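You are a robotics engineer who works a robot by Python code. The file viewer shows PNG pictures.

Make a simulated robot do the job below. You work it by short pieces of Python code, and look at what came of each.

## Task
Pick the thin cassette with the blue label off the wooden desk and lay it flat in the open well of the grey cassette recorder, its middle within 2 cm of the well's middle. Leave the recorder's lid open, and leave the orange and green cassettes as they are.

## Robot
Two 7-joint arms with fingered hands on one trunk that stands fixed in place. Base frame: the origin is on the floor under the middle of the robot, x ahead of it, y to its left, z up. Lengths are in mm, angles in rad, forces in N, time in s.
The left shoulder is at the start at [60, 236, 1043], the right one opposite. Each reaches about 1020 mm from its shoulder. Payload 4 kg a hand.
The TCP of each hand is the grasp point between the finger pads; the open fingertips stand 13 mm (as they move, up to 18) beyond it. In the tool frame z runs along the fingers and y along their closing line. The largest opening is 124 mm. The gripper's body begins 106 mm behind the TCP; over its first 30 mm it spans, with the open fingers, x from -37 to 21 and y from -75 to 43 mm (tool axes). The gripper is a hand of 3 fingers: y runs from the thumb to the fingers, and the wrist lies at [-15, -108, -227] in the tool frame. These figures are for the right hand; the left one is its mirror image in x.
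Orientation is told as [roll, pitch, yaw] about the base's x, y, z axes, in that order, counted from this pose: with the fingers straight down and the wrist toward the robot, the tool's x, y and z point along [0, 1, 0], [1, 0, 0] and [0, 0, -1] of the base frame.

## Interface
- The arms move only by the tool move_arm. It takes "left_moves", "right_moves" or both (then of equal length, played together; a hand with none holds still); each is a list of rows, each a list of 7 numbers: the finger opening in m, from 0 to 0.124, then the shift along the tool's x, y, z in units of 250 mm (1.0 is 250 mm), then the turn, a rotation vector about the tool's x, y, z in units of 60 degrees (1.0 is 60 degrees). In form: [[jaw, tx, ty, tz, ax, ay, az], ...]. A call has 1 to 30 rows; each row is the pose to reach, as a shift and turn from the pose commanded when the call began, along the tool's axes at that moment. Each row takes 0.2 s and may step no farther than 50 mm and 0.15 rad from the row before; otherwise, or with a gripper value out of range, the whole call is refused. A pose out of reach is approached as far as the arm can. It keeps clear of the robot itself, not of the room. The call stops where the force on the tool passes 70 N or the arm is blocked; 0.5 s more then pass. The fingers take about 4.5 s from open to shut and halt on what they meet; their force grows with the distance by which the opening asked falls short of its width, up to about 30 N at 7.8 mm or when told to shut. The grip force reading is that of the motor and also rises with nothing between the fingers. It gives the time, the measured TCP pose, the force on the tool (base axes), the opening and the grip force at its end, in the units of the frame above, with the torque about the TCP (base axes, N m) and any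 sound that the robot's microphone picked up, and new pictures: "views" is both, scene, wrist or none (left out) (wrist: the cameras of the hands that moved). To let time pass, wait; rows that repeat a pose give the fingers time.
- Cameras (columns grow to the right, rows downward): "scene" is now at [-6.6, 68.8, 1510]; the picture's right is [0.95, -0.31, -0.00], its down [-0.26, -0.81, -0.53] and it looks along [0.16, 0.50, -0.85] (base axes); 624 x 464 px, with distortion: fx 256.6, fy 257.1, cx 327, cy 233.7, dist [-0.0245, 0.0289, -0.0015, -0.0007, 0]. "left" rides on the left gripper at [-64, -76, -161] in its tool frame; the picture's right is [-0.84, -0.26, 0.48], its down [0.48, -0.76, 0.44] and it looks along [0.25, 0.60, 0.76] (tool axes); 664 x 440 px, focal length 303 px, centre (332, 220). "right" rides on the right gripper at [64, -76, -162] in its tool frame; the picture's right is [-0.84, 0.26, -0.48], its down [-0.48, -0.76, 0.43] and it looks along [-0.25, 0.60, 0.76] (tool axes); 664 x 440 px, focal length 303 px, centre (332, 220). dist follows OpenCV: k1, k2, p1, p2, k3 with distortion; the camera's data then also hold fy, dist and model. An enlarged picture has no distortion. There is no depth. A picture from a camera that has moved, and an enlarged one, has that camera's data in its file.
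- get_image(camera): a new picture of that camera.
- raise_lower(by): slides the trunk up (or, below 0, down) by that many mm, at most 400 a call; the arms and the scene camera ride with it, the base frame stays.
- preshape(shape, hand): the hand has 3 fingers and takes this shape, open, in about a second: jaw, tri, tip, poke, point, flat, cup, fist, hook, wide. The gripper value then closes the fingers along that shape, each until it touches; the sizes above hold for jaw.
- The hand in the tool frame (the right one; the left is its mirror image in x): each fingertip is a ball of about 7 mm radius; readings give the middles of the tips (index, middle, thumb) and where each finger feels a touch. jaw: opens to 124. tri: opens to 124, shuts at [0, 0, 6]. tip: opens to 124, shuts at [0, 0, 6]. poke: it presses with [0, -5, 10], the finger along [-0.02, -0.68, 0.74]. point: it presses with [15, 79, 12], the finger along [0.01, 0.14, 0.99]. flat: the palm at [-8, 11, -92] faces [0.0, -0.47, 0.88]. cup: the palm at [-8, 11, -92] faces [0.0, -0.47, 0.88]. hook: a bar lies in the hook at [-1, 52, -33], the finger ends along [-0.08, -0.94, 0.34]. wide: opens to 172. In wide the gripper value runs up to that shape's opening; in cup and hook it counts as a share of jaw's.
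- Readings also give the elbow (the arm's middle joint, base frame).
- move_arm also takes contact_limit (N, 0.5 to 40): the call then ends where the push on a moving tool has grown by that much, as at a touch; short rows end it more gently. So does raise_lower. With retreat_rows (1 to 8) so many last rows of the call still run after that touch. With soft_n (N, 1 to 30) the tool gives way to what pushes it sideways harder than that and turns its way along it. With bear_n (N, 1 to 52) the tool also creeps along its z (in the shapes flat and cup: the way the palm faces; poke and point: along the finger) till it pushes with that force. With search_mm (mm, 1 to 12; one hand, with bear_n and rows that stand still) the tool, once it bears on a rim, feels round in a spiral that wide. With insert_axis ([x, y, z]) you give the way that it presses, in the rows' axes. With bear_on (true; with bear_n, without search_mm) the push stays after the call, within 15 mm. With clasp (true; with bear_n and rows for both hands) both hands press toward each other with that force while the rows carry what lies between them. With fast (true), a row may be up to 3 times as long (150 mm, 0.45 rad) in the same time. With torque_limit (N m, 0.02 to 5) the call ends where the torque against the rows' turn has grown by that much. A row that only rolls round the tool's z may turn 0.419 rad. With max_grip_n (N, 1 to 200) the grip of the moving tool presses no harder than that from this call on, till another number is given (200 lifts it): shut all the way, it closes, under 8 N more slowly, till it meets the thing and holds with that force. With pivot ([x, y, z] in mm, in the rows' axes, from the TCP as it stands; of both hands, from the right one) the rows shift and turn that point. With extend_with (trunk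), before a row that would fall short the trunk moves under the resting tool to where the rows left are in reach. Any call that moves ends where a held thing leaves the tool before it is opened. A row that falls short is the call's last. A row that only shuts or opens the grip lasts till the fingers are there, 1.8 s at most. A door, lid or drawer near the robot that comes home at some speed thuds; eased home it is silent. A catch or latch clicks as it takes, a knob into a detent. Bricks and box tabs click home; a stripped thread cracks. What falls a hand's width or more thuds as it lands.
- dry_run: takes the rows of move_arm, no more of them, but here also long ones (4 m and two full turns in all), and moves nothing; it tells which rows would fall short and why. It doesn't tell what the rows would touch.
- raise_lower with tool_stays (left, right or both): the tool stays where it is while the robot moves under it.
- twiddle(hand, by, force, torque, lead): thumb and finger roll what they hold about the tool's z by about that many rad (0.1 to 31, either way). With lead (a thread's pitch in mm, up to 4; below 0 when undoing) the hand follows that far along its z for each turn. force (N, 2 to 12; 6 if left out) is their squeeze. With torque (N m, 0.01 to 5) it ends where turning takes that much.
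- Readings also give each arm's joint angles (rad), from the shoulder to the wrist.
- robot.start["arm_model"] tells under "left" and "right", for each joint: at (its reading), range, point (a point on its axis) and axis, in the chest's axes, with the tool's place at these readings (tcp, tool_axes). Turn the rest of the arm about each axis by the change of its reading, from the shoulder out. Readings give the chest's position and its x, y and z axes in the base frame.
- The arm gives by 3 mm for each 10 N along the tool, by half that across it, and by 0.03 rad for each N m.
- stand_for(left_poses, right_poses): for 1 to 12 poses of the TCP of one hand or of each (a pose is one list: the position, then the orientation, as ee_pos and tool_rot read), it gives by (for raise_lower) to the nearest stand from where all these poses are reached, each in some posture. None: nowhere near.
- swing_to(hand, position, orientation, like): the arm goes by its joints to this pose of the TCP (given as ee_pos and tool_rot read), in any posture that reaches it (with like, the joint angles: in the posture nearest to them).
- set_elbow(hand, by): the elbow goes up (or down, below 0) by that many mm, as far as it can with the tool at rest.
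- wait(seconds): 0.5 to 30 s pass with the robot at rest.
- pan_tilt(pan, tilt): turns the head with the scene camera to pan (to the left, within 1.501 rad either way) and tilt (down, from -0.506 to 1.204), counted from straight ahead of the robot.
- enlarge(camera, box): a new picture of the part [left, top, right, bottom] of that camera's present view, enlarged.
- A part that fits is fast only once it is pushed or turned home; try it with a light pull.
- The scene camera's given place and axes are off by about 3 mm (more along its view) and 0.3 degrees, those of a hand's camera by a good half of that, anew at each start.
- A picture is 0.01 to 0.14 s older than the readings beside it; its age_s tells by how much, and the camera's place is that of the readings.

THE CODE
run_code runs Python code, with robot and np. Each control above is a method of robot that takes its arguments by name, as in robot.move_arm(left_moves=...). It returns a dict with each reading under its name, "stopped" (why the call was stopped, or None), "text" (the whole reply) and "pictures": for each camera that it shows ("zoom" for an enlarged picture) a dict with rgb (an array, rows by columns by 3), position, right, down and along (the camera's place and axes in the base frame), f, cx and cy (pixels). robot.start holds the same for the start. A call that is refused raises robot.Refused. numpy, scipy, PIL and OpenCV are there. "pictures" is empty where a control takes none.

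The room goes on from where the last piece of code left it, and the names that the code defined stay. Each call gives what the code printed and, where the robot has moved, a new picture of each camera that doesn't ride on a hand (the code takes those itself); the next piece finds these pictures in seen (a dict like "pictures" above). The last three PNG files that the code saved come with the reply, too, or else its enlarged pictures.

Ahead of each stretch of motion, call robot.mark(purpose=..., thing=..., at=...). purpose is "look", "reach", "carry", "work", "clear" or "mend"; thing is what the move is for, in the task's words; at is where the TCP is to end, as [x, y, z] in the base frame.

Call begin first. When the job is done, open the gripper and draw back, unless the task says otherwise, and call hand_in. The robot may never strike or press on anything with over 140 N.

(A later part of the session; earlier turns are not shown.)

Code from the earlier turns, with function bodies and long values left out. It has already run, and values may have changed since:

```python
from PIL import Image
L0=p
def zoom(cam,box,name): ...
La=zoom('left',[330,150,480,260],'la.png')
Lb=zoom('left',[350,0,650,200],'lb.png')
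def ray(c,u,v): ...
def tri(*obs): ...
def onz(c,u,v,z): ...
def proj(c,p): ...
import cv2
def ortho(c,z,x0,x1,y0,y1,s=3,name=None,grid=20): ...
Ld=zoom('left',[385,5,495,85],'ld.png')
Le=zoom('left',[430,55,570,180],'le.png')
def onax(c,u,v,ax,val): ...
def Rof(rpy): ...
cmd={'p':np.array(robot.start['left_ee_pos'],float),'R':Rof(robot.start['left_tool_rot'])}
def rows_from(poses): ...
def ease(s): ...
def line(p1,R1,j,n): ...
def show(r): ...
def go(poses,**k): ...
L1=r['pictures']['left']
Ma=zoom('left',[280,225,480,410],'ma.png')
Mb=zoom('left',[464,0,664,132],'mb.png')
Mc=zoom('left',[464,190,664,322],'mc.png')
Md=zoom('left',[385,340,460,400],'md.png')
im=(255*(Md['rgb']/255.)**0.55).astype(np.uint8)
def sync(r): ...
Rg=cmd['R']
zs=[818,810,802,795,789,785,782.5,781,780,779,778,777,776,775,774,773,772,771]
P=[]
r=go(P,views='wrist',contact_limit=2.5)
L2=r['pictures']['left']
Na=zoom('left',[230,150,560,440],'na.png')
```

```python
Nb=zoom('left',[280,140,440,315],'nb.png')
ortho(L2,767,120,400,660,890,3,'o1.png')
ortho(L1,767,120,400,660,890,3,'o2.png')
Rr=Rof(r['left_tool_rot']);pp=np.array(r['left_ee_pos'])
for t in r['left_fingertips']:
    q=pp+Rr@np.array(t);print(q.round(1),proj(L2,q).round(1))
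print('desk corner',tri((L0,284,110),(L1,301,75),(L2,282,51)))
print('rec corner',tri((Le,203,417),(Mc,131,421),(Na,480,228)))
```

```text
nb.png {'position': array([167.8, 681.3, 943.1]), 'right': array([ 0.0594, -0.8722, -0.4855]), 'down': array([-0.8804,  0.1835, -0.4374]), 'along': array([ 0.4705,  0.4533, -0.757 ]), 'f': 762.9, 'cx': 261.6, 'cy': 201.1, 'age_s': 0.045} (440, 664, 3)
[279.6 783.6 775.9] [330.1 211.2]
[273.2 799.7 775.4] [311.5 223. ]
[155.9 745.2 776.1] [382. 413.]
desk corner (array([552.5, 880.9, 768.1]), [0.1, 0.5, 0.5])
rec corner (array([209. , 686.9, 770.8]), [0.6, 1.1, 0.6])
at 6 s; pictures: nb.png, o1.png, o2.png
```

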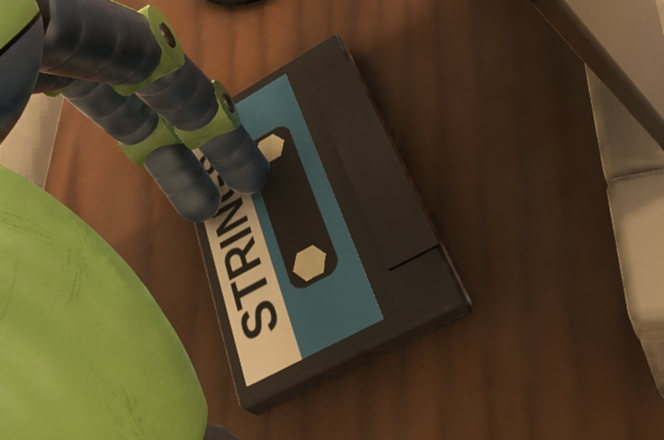

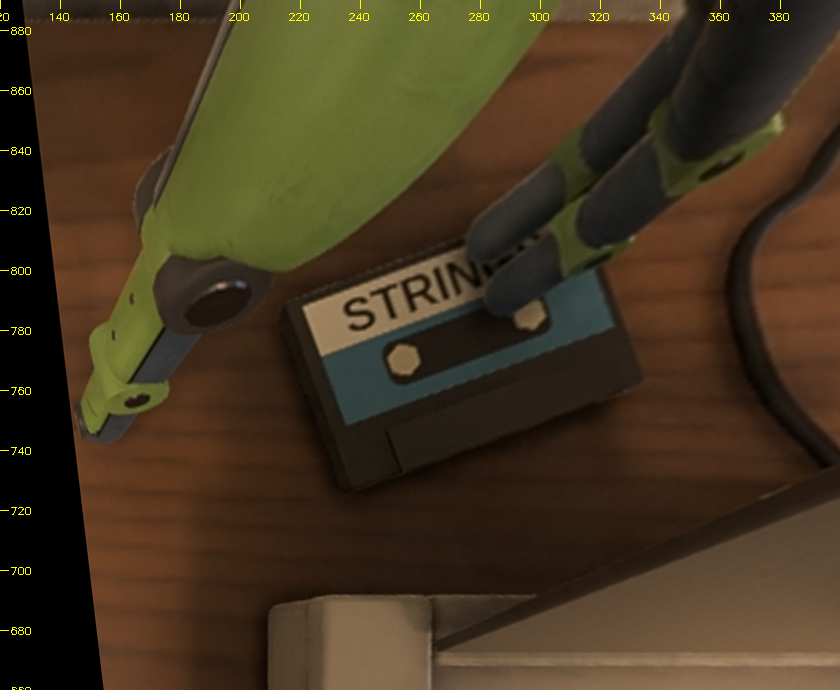

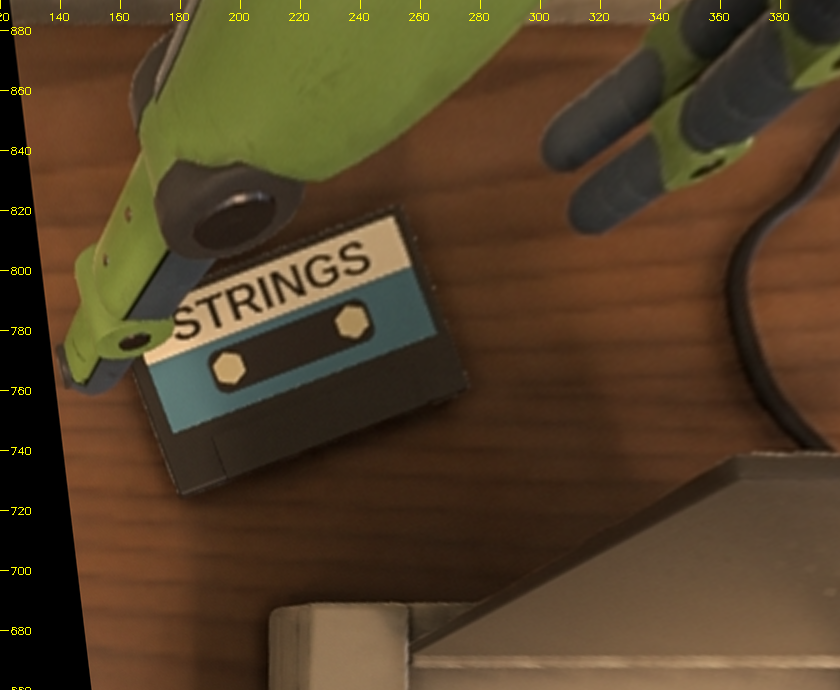

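```python
for z in (767,769,771):
    cs=[onz(Nb,*p,z) for p in [(337,35),(471,304),(241,407)]]
    h=[onz(Nb,*p,z) for p in [(271,147),(309,264)]]
    print(z,cs,np.linalg.norm(cs[0]-cs[1]),np.linalg.norm(cs[1]-cs[2]),(cs[0]+cs[2])/2,np.arctan2(*(cs[0]-cs[1])[[1,0]]),np.linalg.norm(h[0]-h[1]))
print('lid corner',tri((L1,409,148),(L2,331,10)))
S0=robot.start['pictures']['scene']
print(proj(S0,L0['position']))
Image.fromarray(S0['rgb'][70:160,210:300]).resize((810,810),Image.LANCZOS).save('s0c.png')
Ne=zoom('left',[300,0,520,146],'ne.png')
Nf=zoom('left',[330,355,430,440],'nf.png')
```

```text
767 [array([333.6, 762.5, 767. ]), array([236.1, 725.6, 767. ]), array([215.1, 788.8, 767. ])] 104.2490287724543 66.59759755426612 [274.35 775.65 767.  ] 0.3618019846637623 44.97043473216599
769 [array([331.7, 761.5, 769. ]), array([235.3, 725.1, 769. ]), array([214.5, 787.6, 769. ])] 103.04329187288222 65.8702512519878 [273.1  774.55 769.  ] 0.3610423610470519 44.4652673442992
771 [array([329.8, 760.6, 771. ]), array([234.5, 724.6, 771. ]), array([214. , 786.4, 771. ])] 101.87291102152722 65.11136613526085 [271.9 773.5 771. ] 0.3611833494126723 43.92732634704734
lid corner (array([230.6, 700.1, 916.8]), [0.3, 0.3])
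[250.44285922 113.10721108]
ne.png {'position': array([167.8, 681.3, 943.1]), 'right': array([ 0.0594, -0.8722, -0.4855]), 'down': array([-0.8804,  0.1835, -0.4374]), 'along': array([ 0.4705,  0.4533, -0.757 ]), 'f': 914.4, 'cx': 96.9, 'cy': 663.0, 'age_s': 0.045} (440, 664, 3)
nf.png {'position': array([167.8, 681.3, 943.1]), 'right': array([ 0.0594, -0.8722, -0.4855]), 'down': array([-0.8804,  0.1835, -0.4374]), 'along': array([ 0.4705,  0.4533, -0.757 ]), 'f': 1570.7, 'cx': 83.5, 'cy': -698.8, 'age_s': 0.045} (440, 664, 3)
at 6 s; pictures: s0c.png, ne.png, nf.png
```

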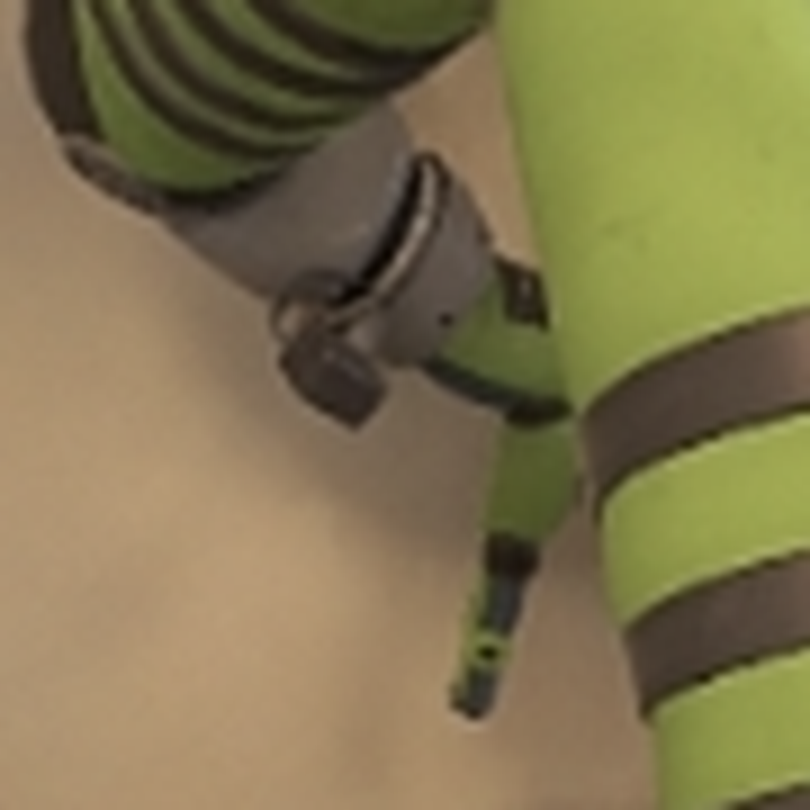

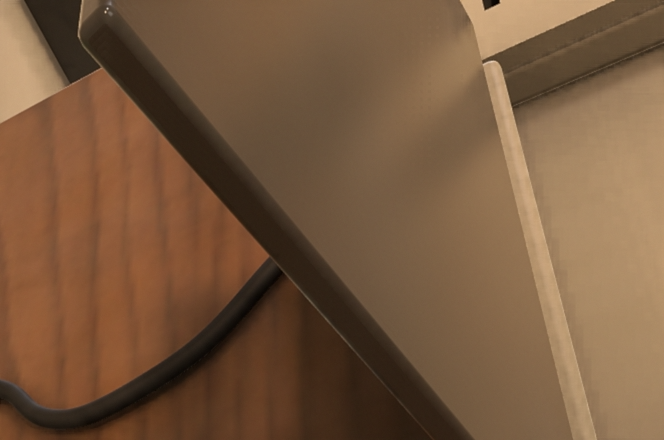

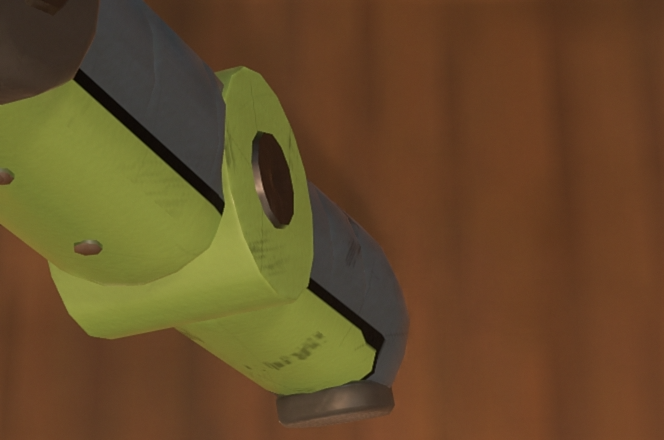

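```python
sync(r)
Rg=Rof([0.001,-0.002,0.362])
p0=cmd['p'].copy()
d=[(0,0,4),(2,0.2,10),(11,0.9,14),(26,2,15),(41,3.1,14),(51,3.9,11),(54.3,4.1,7)]
P=[(0.114,p0+np.array(q),Rg) for q in d]
robot.mark(purpose='mend',thing='thin cassette with the blue label',at=[271,773,772])
r=go(P,views='wrist')
L3=r['pictures']['left'];Image.fromarray(L3['rgb']).save('l3.png')
Oa=zoom('left',[250,170,480,440],'oa.png')
def tips(r):
    Rr=Rof(r['left_tool_rot']);pp=np.array(r['left_ee_pos'])
    return [pp+Rr@np.array(t) for t in r['left_fingertips']]
im=ortho(L3,773,170,380,690,860,4)
for q in tips(r): cv2.circle(im,(int((q[0]-170)*4),int((860-q[1])*4)),28,(255,0,0),1)
Image.fromarray(im).save('o1.png')
```

```text
stopped None
time: 8.4
left_ee_pos: [270.8, 773.3, 789.1]
left_tool_rot: [-0.001, 0.002, 0.355]
left_contact_force: [-0.8, 0.6, 0.5]
left_wrist_torque: [0.0, -0.01, 0.02]
left_gripper_width: 112.9
left_grip_force: 0.0
left_shape: jaw
left_fingertips: [[-8.3, 64.1, 5.0], [9.0, 63.8, 5.5], [-0.3, -65.2, 4.2]]
left_joint angles: [1.028, 0.414, -0.415, 1.862, -1.763, -0.641, 0.951]
left_elbow: [145.8, 515.6, 1310.9]
left joints allow a turn about the tool's z of: [5.061, -4.538]
trunk travel left (down, up): [-406.0, 184.0]
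chest position: [1.1, 1.5, 1041.6]
chest axes: [[1.0, 0.0, -0.0015], [0.0, 1.0, -0.0021], [0.0015, 0.0021, 1.0]]
head pan, tilt: [1.253, 1.011]
oa.png {'position': array([221.8, 685.5, 950.9]), 'right': array([ 0.051 , -0.874 , -0.4833]), 'down': array([-0.8806,  0.1889, -0.4346]), 'along': array([ 0.4711,  0.4477, -0.7601]), 'f': 494.5, 'cx': 278.2, 'cy': 81.5, 'age_s': 0.025} (440, 664, 3)
at 8 s; pictures: scene, l3.png, oa.png, o1.png
```

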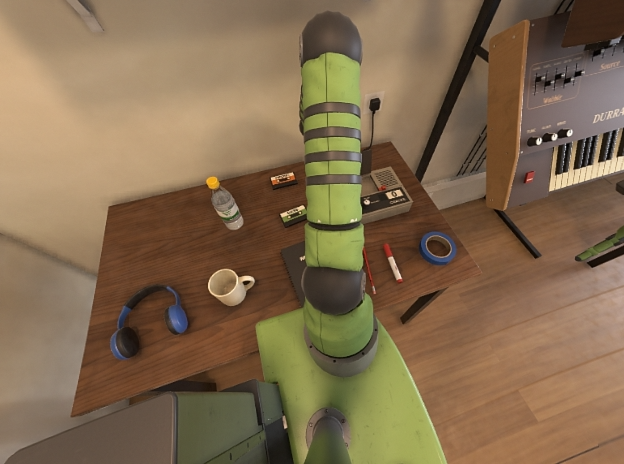

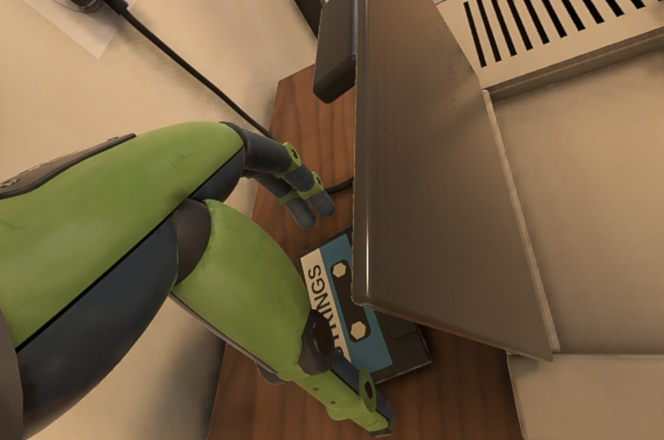

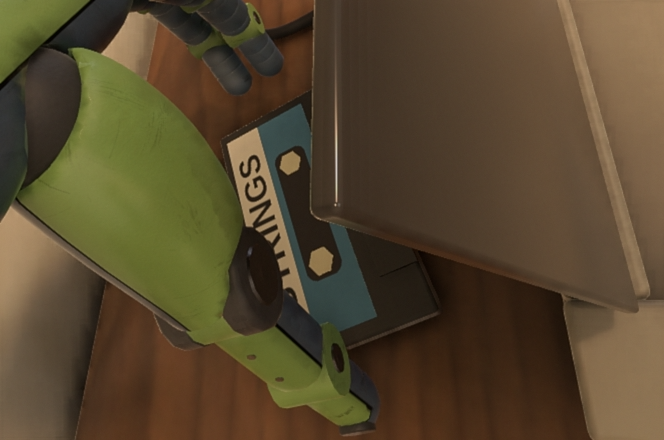

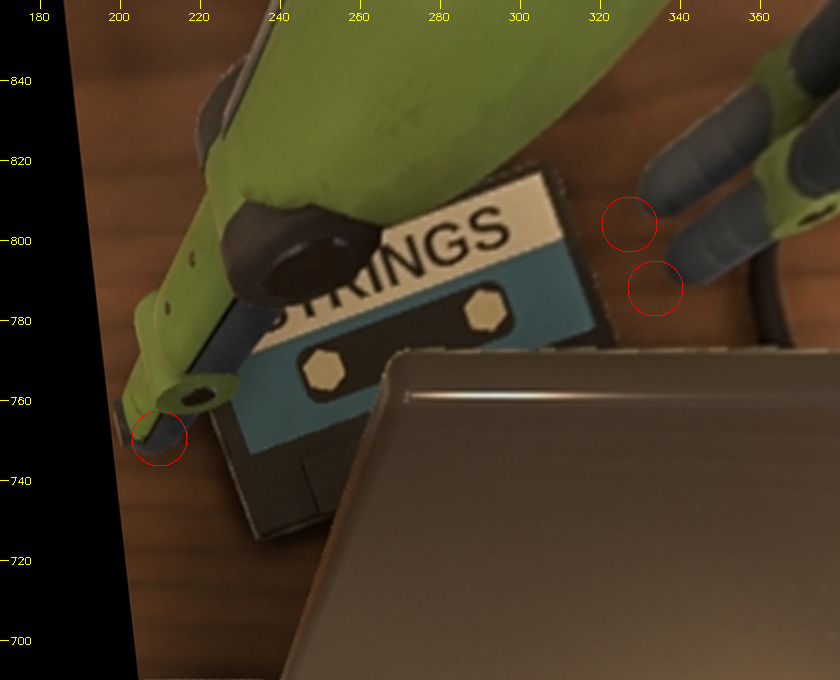

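```python
sync(r)
p0=cmd['p'].copy();Rg=cmd['R']
P=[(0.114,[p0[0],p0[1]-0.7,z],Rg) for z in [785,780.5,777,775,774,773,772,771,770,769,768,767,766]]
robot.mark(purpose='reach',thing='thin cassette with the blue label',at=[271,773,771])
r=go(P,views='wrist',contact_limit=2.5)
L4=r['pictures']['left'];Image.fromarray(L4['rgb']).save('l4.png')
Pa=zoom('left',[250,170,480,440],'pa.png')
print(np.round(tips(r),1))
```

```text
stopped stopped in row 9 (left hand): the force on the tool changed by as much as was asked; the commanded pose now lies on the row's line, as far along as the tool got
time: 10.8
left_ee_pos: [272.0, 772.6, 772.5]
left_tool_rot: [0.002, -0.004, 0.357]
left_contact_force: [-0.6, -0.8, 2.9]
left_wrist_torque: [0.11, -0.13, -0.01]
left_gripper_width: 113.0
left_grip_force: 0.0
left_shape: jaw
left_fingertips: [[-8.3, 64.1, 5.0], [9.0, 63.8, 5.5], [-0.3, -65.2, 4.2]]
left_touch: [-, [10.6, 64.1, 12.6], -]
left_joint angles: [1.044, 0.447, -0.403, 1.859, -1.712, -0.641, 0.895]
left_elbow: [148.1, 528.2, 1300.8]
left joints allow a turn about the tool's z of: [5.061, -4.538]
trunk travel left (down, up): [-406.0, 184.0]
chest position: [1.0, 1.3, 1041.6]
chest axes: [[1.0, 0.0001, -0.0014], [-0.0001, 1.0, -0.0019], [0.0014, 0.0019, 1.0]]
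head pan, tilt: [1.253, 1.011]
stopped in row 9 (left hand): the force on the tool changed by as much as was asked; the commanded pose now lies on the row's line, as far along as the tool got
pa.png {'position': array([222.2, 684.7, 935.6]), 'right': array([ 0.0538, -0.8727, -0.4852]), 'down': array([-0.8799,  0.1883, -0.4364]), 'along': array([ 0.4722,  0.4504, -0.7578]), 'f': 494.5, 'cx': 278.2, 'cy': 81.5, 'age_s': 0.025} (440, 664, 3)
[[335.  787.2 767.7]
 [328.6 803.3 767.3]
 [211.  749.5 768. ]]
at 11 s; pictures: scene, l4.png, pa.png
```

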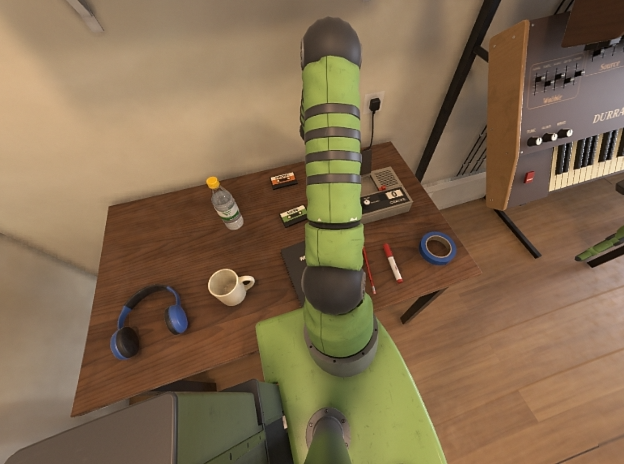

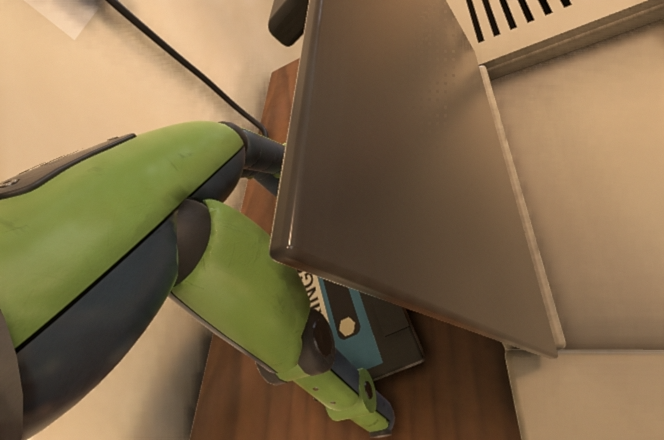

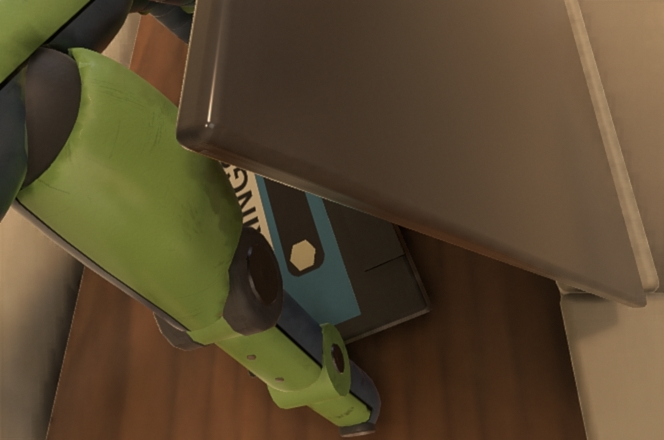

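```python
sync(r)
robot.mark(purpose='reach',thing='thin cassette with the blue label',at=[272,773,772])
r=go([(0.088,cmd['p'],cmd['R'])],views='wrist',max_grip_n=10)
L5=r['pictures']['left'];Image.fromarray(L5['rgb']).save('l5.png')
Qa=zoom('left',[280,270,450,440],'qa.png')
print(np.round(tips(r),1))
```

```text
stopped None
time: 11.9
left_ee_pos: [271.7, 772.7, 772.5]
left_tool_rot: [-0.001, 0.002, 0.357]
left_contact_force: [0.3, -0.6, 2.6]
left_mean force: [-0.05, -0.36, 2.04]
left_wrist_torque: [-0.06, 0.13, 0.05]
left_gripper_width: 94.5
left_grip_force: 10.1
left_shape: jaw
left_fingertips: [[-7.7, 54.9, 4.8], [8.8, 55.1, 5.1], [1.1, -55.4, 5.9]]
left_touch: [[-7.5, 49.3, 5.0], [8.9, 50.5, 5.6], [-0.1, -51.5, 4.8]]
left_joint angles: [1.04, 0.447, -0.407, 1.857, -1.721, -0.639, 0.906]
left_elbow: [150.3, 527.3, 1301.5]
left joints allow a turn about the tool's z of: [5.061, -4.538]
trunk travel left (down, up): [-406.0, 184.0]
chest position: [1.1, 1.3, 1041.6]
chest axes: [[1.0, 0.0, -0.0015], [0.0, 1.0, -0.0019], [0.0015, 0.0019, 1.0]]
head pan, tilt: [1.253, 1.011]
qa.png {'position': array([222.5, 684.9, 934.6]), 'right': array([ 0.0509, -0.8741, -0.4831]), 'down': array([-0.8808,  0.1888, -0.4342]), 'along': array([ 0.4708,  0.4476, -0.7603]), 'f': 785.3, 'cx': 246.6, 'cy': -129.4, 'age_s': 0.04} (440, 664, 3)
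[[325.8 784.7 767.6]
 [320.2 800.2 767.3]
 [219.4 754.4 766.7]]
at 12 s; pictures: scene, l5.png, qa.png
```

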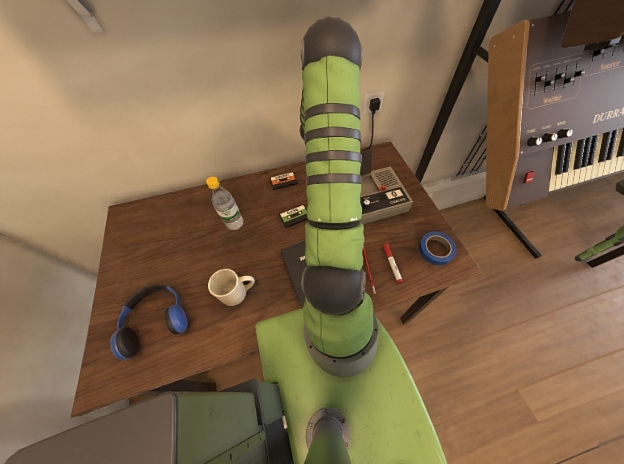

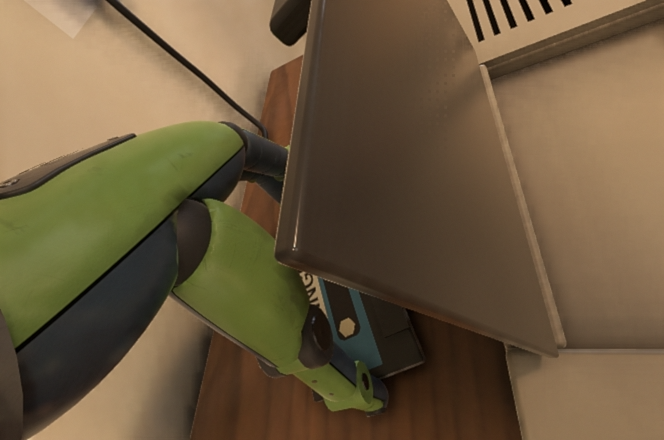

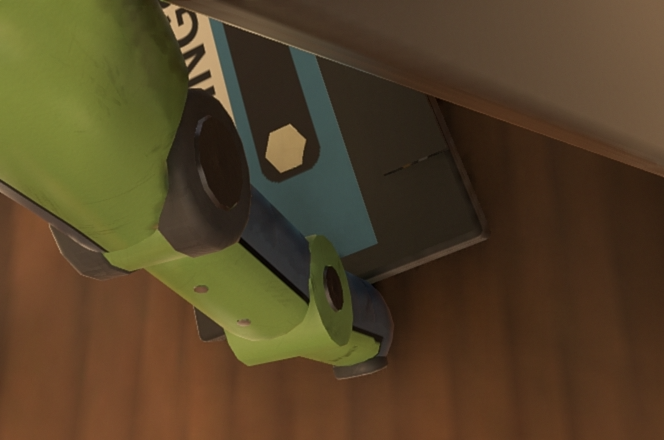

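```python
robot.mark(purpose='carry',thing='thin cassette with the blue label',at=[297,631,826])
p0=cmd['p'].copy()
r=go(line(p0+[0,1,45],cmd['R'],0.088,5),views='wrist')
L6=r['pictures']['left'];Image.fromarray(L6['rgb']).save('l6.png')
Ra=zoom('left',[250,170,480,440],'ra.png')
print(np.round(tips(r),1))
```

```text
stopped None
time: 13.3
left_ee_pos: [271.4, 773.2, 817.0]
left_tool_rot: [-0.001, 0.002, 0.357]
left_contact_force: [-1.2, -0.1, 0.3]
left_wrist_torque: [-0.02, 0.02, 0.04]
left_gripper_width: 94.4
left_grip_force: 10.0
left_shape: jaw
left_fingertips: [[-7.4, 54.7, 5.3], [8.8, 55.1, 5.1], [1.1, -55.4, 5.9]]
left_touch: [[-7.8, 50.0, 4.6], [7.9, 50.1, 5.0], [-1.2, -50.1, 5.4]]
left_joint angles: [0.991, 0.36, -0.447, 1.861, -1.847, -0.648, 1.044]
left_elbow: [140.5, 505.1, 1330.0]
left joints allow a turn about the tool's z of: [5.061, -4.363]
trunk travel left (down, up): [-406.0, 184.0]
chest position: [1.1, 1.4, 1041.6]
chest axes: [[1.0, 0.0, -0.0015], [0.0, 1.0, -0.002], [0.0015, 0.002, 1.0]]
head pan, tilt: [1.253, 1.011]
ra.png {'position': array([223.4, 686. , 979.2]), 'right': array([ 0.0503, -0.8746, -0.4822]), 'down': array([-0.8821,  0.1875, -0.4322]), 'along': array([ 0.4684,  0.447 , -0.7621]), 'f': 494.5, 'cx': 278.2, 'cy': 81.5, 'age_s': 0.055} (440, 664, 3)
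[[325.2 785.4 811.6]
 [319.9 800.7 811.8]
 [219.1 754.9 811.2]]
at 13 s; pictures: scene, l6.png, ra.png
```

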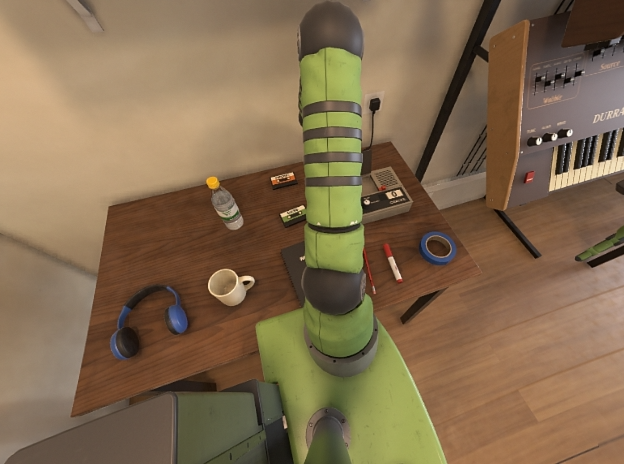

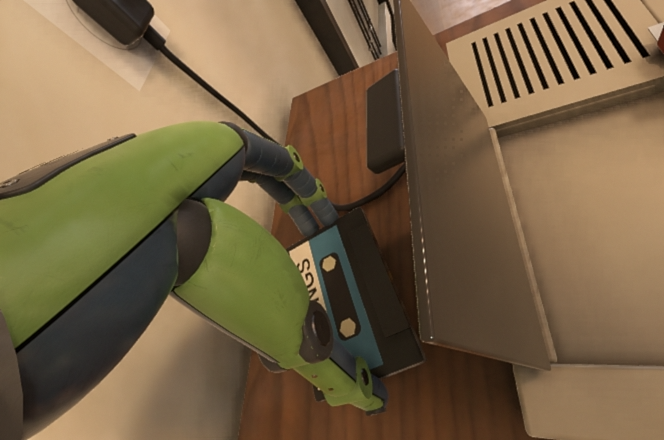

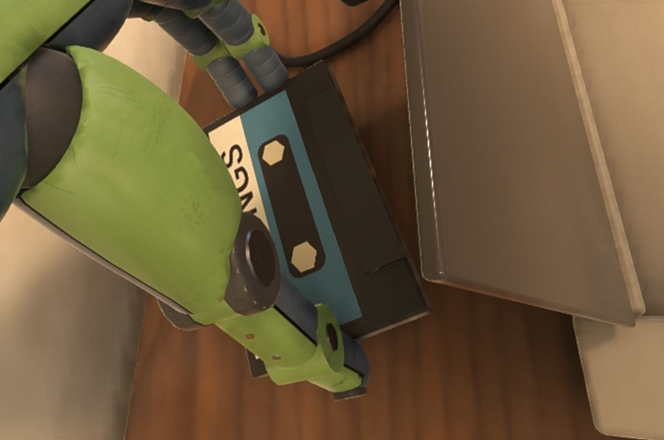

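```python
Rr=Rof(r['left_tool_rot']);pp=np.array(r['left_ee_pos'])
for z in (813,817,819):
    cs=[Rr.T@(onz(Ra,*p,z)-pp) for p in [(322,60),(428,311),(251,376)]]
    print(z,np.round(cs,1),np.linalg.norm(cs[0]-cs[1]).round(1),np.linalg.norm(cs[1]-cs[2]).round(1),((cs[0]+cs[2])/2).round(1))
print('tab',onz(L6,367,168,912),onz(L6,368,90,912),'lid',onz(L6,420,343,917))
print('rim',onz(L6,496,127,824),onz(L6,660,72,824),onz(L6,558,364,824),onz(L6,660,366,824))
print('grille',tri((L6,490,105),(Mb,41,202),(L3,483,66)))
from scipy.interpolate import CubicSpline
wp=np.array([cmd['p'],[272,775,880],[275,765,935],[284,705,962],[294,645,942],[296,631,895],[296,630,855]],float)
s=np.r_[0,np.cumsum(np.linalg.norm(np.diff(wp,axis=0),axis=1))];cs_=CubicSpline(s/s[-1],wp,bc_type='natural')
n=18;P=[]
for i in range(1,n+1):
    u=ease(i/n);yaw=0.357*(1-ease(min(1,u/0.5)))
    P.append((0.088,cs_(u),Rof([0,0,yaw])))
    print(cs_(u).round(0),round(yaw,2))
print(robot.dry_run(left_moves=rows_from(P))['text'])
```

```text
813 [[-31.1  52.5   3.9]
 [-31.  -51.    4.1]
 [ 33.8 -49.3   4.1]] 103.5 64.8 [1.3 1.6 4. ]
817 [[-31.9  49.5  -0.1]
 [-31.8 -51.5   0.1]
 [ 31.3 -50.    0.1]] 100.9 63.2 [-0.3 -0.3  0. ]
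819 [[-32.3  47.9  -2.1]
 [-32.2 -51.8  -1.9]
 [ 30.2 -50.2  -1.9]] 99.8 62.4 [-1.1 -1.1 -2. ]
tab [279.9 714.4 912. ] [313.7 713.9 912. ] lid [230.6 701.6 917. ]
rim [356.9 671.5 824. ] [361.3 600.6 824. ] [233.6 672.5 824. ] [233.6 643.5 824. ]
grille (array([378.7, 670.9, 820.4]), [0.3, 1.0, 0.9])
[272. 774. 820.] 0.36
[272. 774. 829.] 0.35
[272. 774. 842.] 0.34
[272. 775. 860.] 0.3
[272. 775. 881.] 0.24
[273. 774. 906.] 0.17
[275. 767. 931.] 0.09
[277. 750. 950.] 0.03
[281. 722. 960.] 0.0
[286. 692. 962.] 0.0
[291. 664. 956.] 0.0
[294. 644. 941.] 0.0
[296. 635. 920.] 0.0
[296. 631. 898.] 0.0
[296. 630. 880.] 0.0
[296. 630. 866.] 0.0
[296. 630. 858.] 0.0
[296. 630. 855.] 0.0
every row is in reach
left fingertips at the last pose, as now bent (base frame): [[350.0, 622.0, 850.0], [351.0, 639.0, 850.0], [240.0, 631.0, 850.0]]
at 13 s; pictures: scene
```

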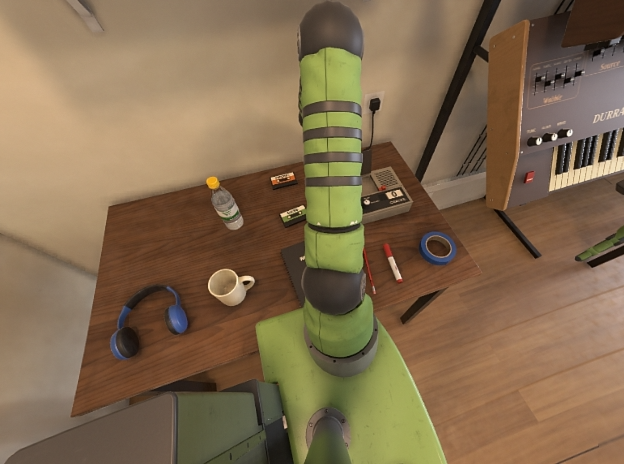

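```python
robot.mark(purpose='carry',thing='thin cassette with the blue label',at=[296,630,822])
r=go(P,views='wrist')
L7=r['pictures']['left'];Image.fromarray(L7['rgb']).save('l7.png')
Ta=zoom('left',[230,150,480,440],'ta.png')
print(np.round(tips(r),1))
im=ortho(L7,824,190,400,550,720,4)
for q in tips(r): cv2.circle(im,(int((q[0]-190)*4),int((720-q[1])*4)),28,(255,0,0),1)
Image.fromarray(im).save('o1.png')
```

```text
stopped None
time: 17.4
left_ee_pos: [298.2, 630.8, 856.0]
left_tool_rot: [-0.006, 0.002, 0.007]
left_contact_force: [-0.1, 0.2, -1.1]
left_wrist_torque: [0.03, 0.0, -0.02]
left_gripper_width: 95.1
left_grip_force: 9.1
left_shape: jaw
left_fingertips: [[-7.4, 54.7, 5.3], [8.8, 55.1, 5.1], [-0.3, -56.2, 6.1]]
left_touch: [[-8.1, 49.0, 5.2], [8.5, 50.9, 5.1], [0.4, -51.0, 6.5]]
left_joint angles: [0.784, 0.124, -0.48, 2.168, -2.025, -0.632, 0.922]
left_elbow: [107.8, 438.7, 1384.2]
left joints allow a turn about the tool's z of: [4.887, -0.524]
trunk travel left (down, up): [-406.0, 184.0]
chest position: [1.1, 1.1, 1041.6]
chest axes: [[1.0, 0.0, -0.0015], [0.0, 1.0, -0.0018], [0.0015, 0.0018, 1.0]]
head pan, tilt: [1.253, 1.011]
ta.png {'position': array([ 223. ,  565. , 1017.6]), 'right': array([-0.2526, -0.8418, -0.477 ]), 'down': array([-0.7644,  0.4759, -0.435 ]), 'along': array([ 0.5932,  0.2547, -0.7637]), 'f': 460.4, 'cx': 297.1, 'cy': 106.2, 'age_s': 0.049} (440, 664, 3)
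[[352.9 623.8 850.6]
 [353.2 640.  850.7]
 [242.  630.1 850. ]]
at 17 s; pictures: scene, l7.png, ta.png, o1.png
```

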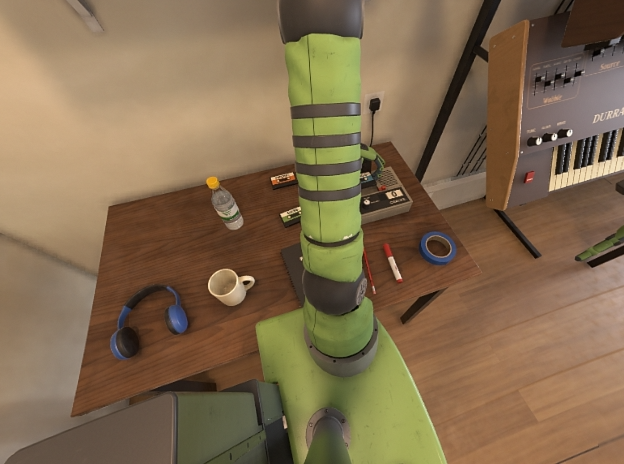

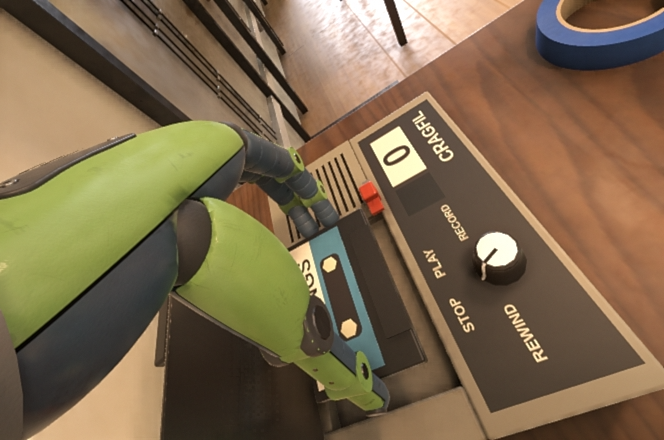

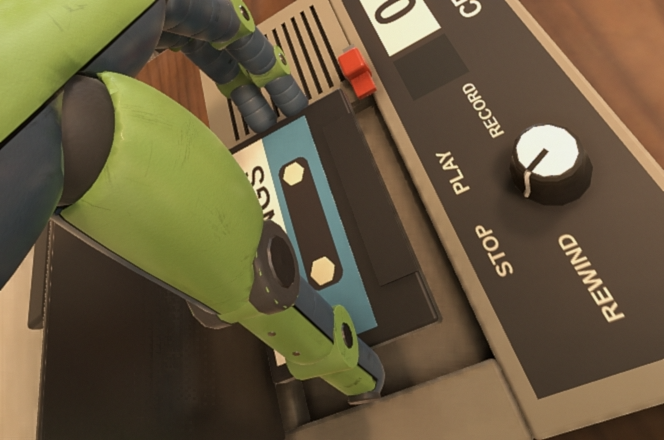

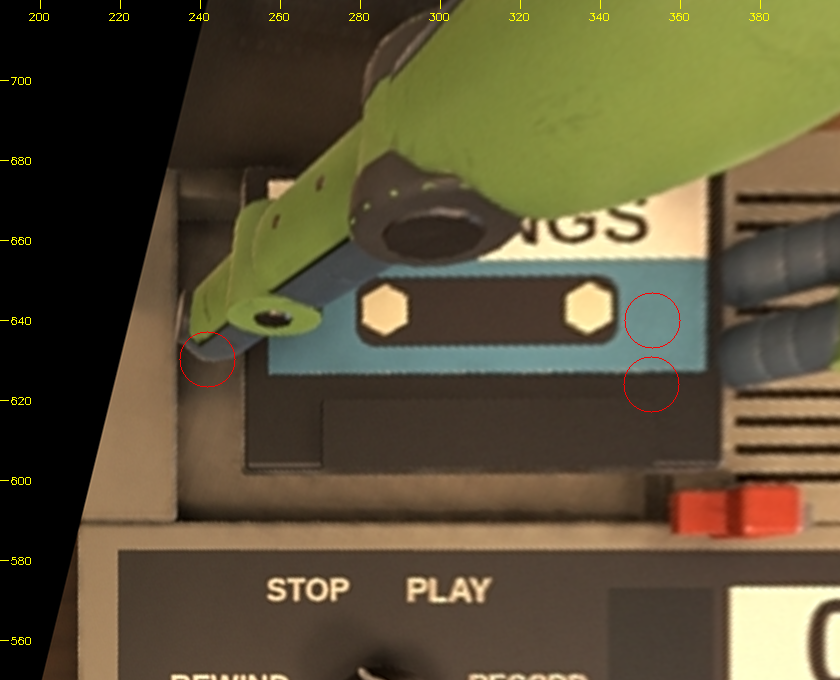

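```python
Tb=zoom('left',[320,160,430,250],'tb.png')
Tc=zoom('left',[300,340,500,440],'tc.png')
print('latch',tri((Ta,359,97),(Ld,472,116),(Mb,556,42)))
print('front-left rim corner',tri((Ta,494,358),(Le,454,82)))
print('stop',tri((Ta,494,251),(Lb,399,114)),'play',tri((Ta,453,173),(Lb,351,83)))
sync(r)
Rp=Rof([0,-0.105,0])
P=line([302.5,633,834],Rp,0.088,6)
P+=[(0.088,[302.5,633,z],Rp) for z in np.arange(832.5,822,-1.0)]
print(robot.dry_run(left_moves=rows_from(P))['text'])
```

```text
tb.png {'position': array([ 223. ,  565. , 1017.6]), 'right': array([-0.2526, -0.8418, -0.477 ]), 'down': array([-0.7644,  0.4759, -0.435 ]), 'along': array([ 0.5932,  0.2547, -0.7637]), 'f': 1483.4, 'cx': 121.8, 'cy': 293.3, 'age_s': 0.049} (440, 664, 3)
tc.png {'position': array([ 223. ,  565. , 1017.6]), 'right': array([-0.2526, -0.8418, -0.477 ]), 'down': array([-0.7644,  0.4759, -0.435 ]), 'along': array([ 0.5932,  0.2547, -0.7637]), 'f': 1007.4, 'cx': 106.2, 'cy': -290.4, 'age_s': 0.049} (440, 664, 3)
latch (array([353.6, 595.4, 832.7]), [0.9, 1.0, 0.3])
front-left rim corner (array([234. , 590.3, 821.8]), [0.2, 0.2])
stop (array([266.3, 573.2, 824.1]), [0.6, 0.6]) play (array([301.6, 573.7, 824.8]), [1.6, 1.6])
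every row is in reach
left fingertips at the last pose, as now bent (base frame): [[355.0, 624.0, 823.0], [356.0, 641.0, 823.0], [246.0, 633.0, 810.0]]
at 17 s; pictures: scene, tb.png, tc.png
```

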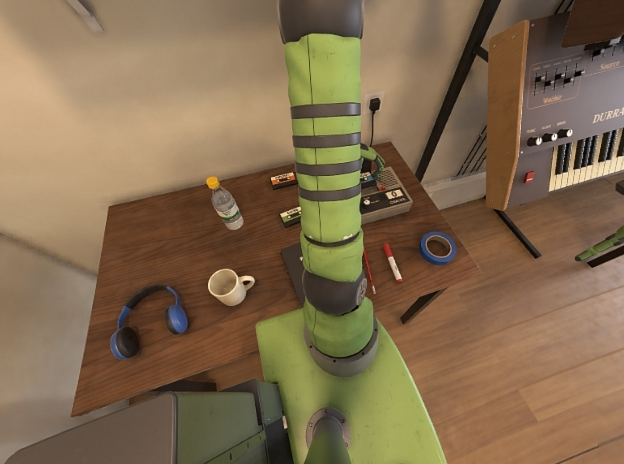

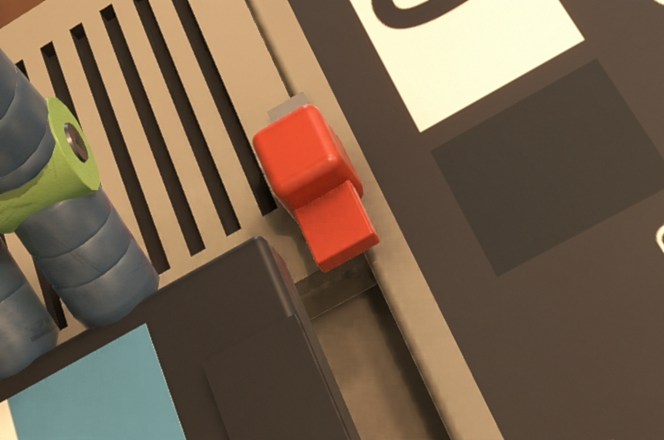

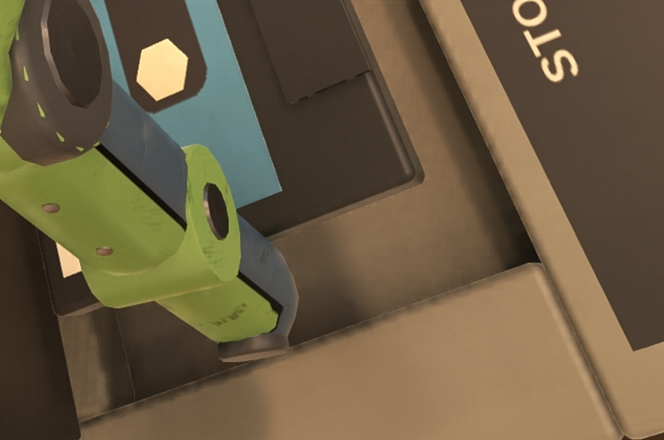

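```python
robot.mark(purpose='carry',thing='thin cassette with the blue label',at=[302,633,826])
r=go(P,views='wrist',contact_limit=2.0)
L8=r['pictures']['left'];Image.fromarray(L8['rgb']).save('l8.png')
Ua=zoom('left',[230,150,480,440],'ua.png')
Ub=zoom('scene',[345,145,415,205],'ub.png')
print(np.round(tips(r),1))
```

```text
stopped stopped in row 17 (left hand): the force on the tool changed by as much as was asked; the commanded pose now lies on the row's line, as far along as the tool got
time: 21.4
left_ee_pos: [299.1, 632.9, 824.1]
left_tool_rot: [0.001, -0.097, -0.003]
left_contact_force: [0.9, -0.5, 1.3]
left_wrist_torque: [0.02, 0.09, -0.02]
left_gripper_width: 94.8
left_grip_force: 9.9
left_shape: jaw
left_fingertips: [[-7.4, 54.7, 5.3], [8.8, 55.1, 5.1], [-0.3, -56.3, 6.4]]
left_touch: [[-6.4, 49.0, 5.1], [9.1, 49.4, 5.4], [0.6, -51.2, 5.7]]
left_joint angles: [0.867, 0.222, -0.471, 2.183, -1.777, -0.744, 0.625]
left_elbow: [124.2, 462.7, 1364.0]
left joints allow a turn about the tool's z of: [4.887, -5.585]
trunk travel left (down, up): [-406.0, 184.0]
chest position: [1.1, 1.1, 1041.6]
chest axes: [[1.0, 0.0, -0.0015], [0.0, 1.0, -0.0017], [0.0015, 0.0017, 1.0]]
head pan, tilt: [1.253, 1.011]
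stopped in row 17 (left hand): the force on the tool changed by as much as was asked; the commanded pose now lies on the row's line, as far along as the tool got
ua.png {'position': array([208.4, 567. , 977.7]), 'right': array([-0.209 , -0.8375, -0.505 ]), 'down': array([-0.7144,  0.4835, -0.506 ]), 'along': array([ 0.6679,  0.2549, -0.6992]), 'f': 460.4, 'cx': 297.1, 'cy': 106.2, 'age_s': 0.053} (440, 664, 3)
ub.png {'position': array([  -6.2,   68.2, 1510.1]), 'right': array([ 9.501e-01, -3.119e-01, -9.000e-04]), 'down': array([-0.265 , -0.8057, -0.5297]), 'along': array([ 0.1645,  0.5036, -0.8482]), 'f': 1955.0, 'cx': -93.3, 'cy': 676.4, 'age_s': 0.026} (458, 624, 3)
[[354.  625.3 824.1]
 [354.5 641.5 824.4]
 [243.7 632.8 812.3]]
at 21 s; pictures: scene, l8.png, ua.png, ub.png
```

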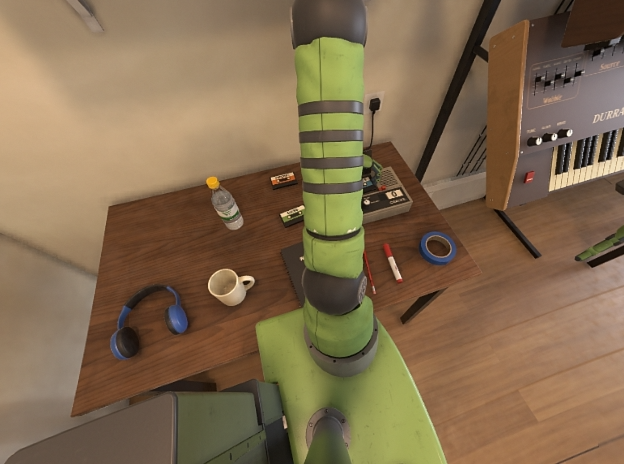

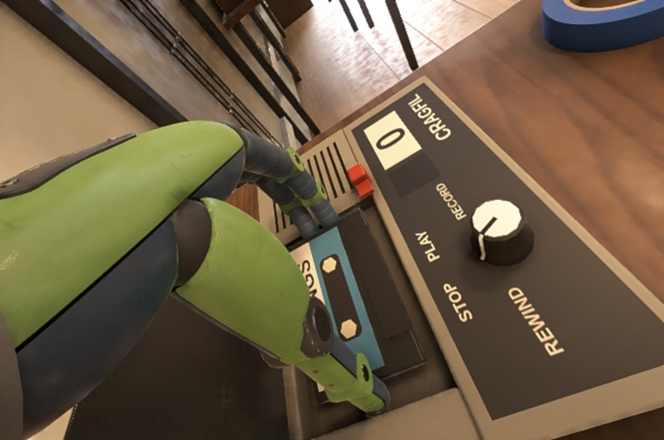

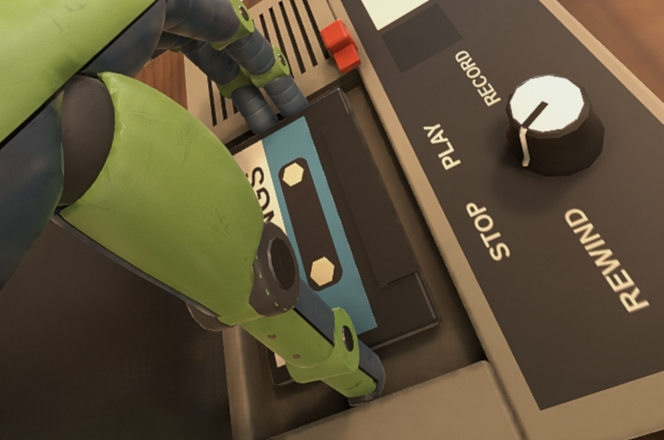

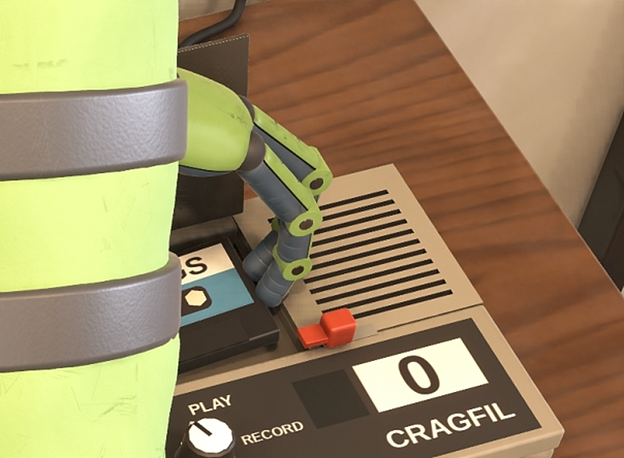

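```python
print('left rim',onz(Ua,482,361,823),onz(Ua,380,398,823),'right rim',onz(Ua,320,91,823))
sync(r)
p0=cmd['p'].copy();Rp=cmd['R']
robot.mark(purpose='clear',thing='thin cassette with the blue label',at=[301,633,825])
r=go([(0.104,p0+[1,0,0.3],Rp),(0.104,p0+[2,0,0.7],Rp),(0.104,p0+[2.5,0,1.0],Rp)],views='wrist')
L9=r['pictures']['left'];Image.fromarray(L9['rgb']).save('l9.png')
Va=zoom('left',[230,150,480,440],'va.png')
Vb=zoom('scene',[345,145,415,205],'vb.png')
print(np.round(tips(r),1))
```

```text
left rim [233.1 591.4 823. ] [233.1 624.2 823. ] right rim [357.3 610.1 823. ]
stopped None
time: 22.5
left_ee_pos: [302.2, 633.1, 824.9]
left_tool_rot: [0.0, -0.1, -0.001]
left_contact_force: [0.8, 0.0, 1.1]
left_wrist_torque: [0.01, 0.05, 0.0]
left_gripper_width: 99.8
left_grip_force: 0.1
left_shape: jaw
left_fingertips: [[-8.1, 57.4, 4.6], [8.7, 59.9, 4.8], [0.4, -59.9, 4.2]]
left_touch: [-, -, [-4.3, -68.1, 1.6]]
left_joint angles: [0.866, 0.222, -0.469, 2.182, -1.773, -0.744, 0.628]
left_elbow: [124.2, 462.7, 1364.0]
left joints allow a turn about the tool's z of: [4.887, -5.585]
trunk travel left (down, up): [-406.0, 184.0]
chest position: [1.1, 1.2, 1041.6]
chest axes: [[1.0, -0.0001, -0.0016], [0.0001, 1.0, -0.0018], [0.0016, 0.0018, 1.0]]
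head pan, tilt: [1.253, 1.011]
va.png {'position': array([210.6, 567.5, 978.9]), 'right': array([-0.2104, -0.8372, -0.5047]), 'down': array([-0.7111,  0.4854, -0.5086]), 'along': array([ 0.6708,  0.2519, -0.6975]), 'f': 460.4, 'cx': 297.1, 'cy': 106.2, 'age_s': 0.042} (440, 664, 3)
vb.png {'position': array([  -6.1,   68.3, 1510.1]), 'right': array([ 9.501e-01, -3.119e-01, -9.000e-04]), 'down': array([-0.265 , -0.8057, -0.5297]), 'along': array([ 0.1645,  0.5035, -0.8482]), 'f': 1955.0, 'cx': -93.3, 'cy': 676.4, 'age_s': 0.048} (458, 624, 3)
[[359.8 624.9 826.1]
 [362.3 641.7 826.1]
 [243.  633.6 814.7]]
at 22 s; pictures: scene, l9.png, va.png, vb.png
```

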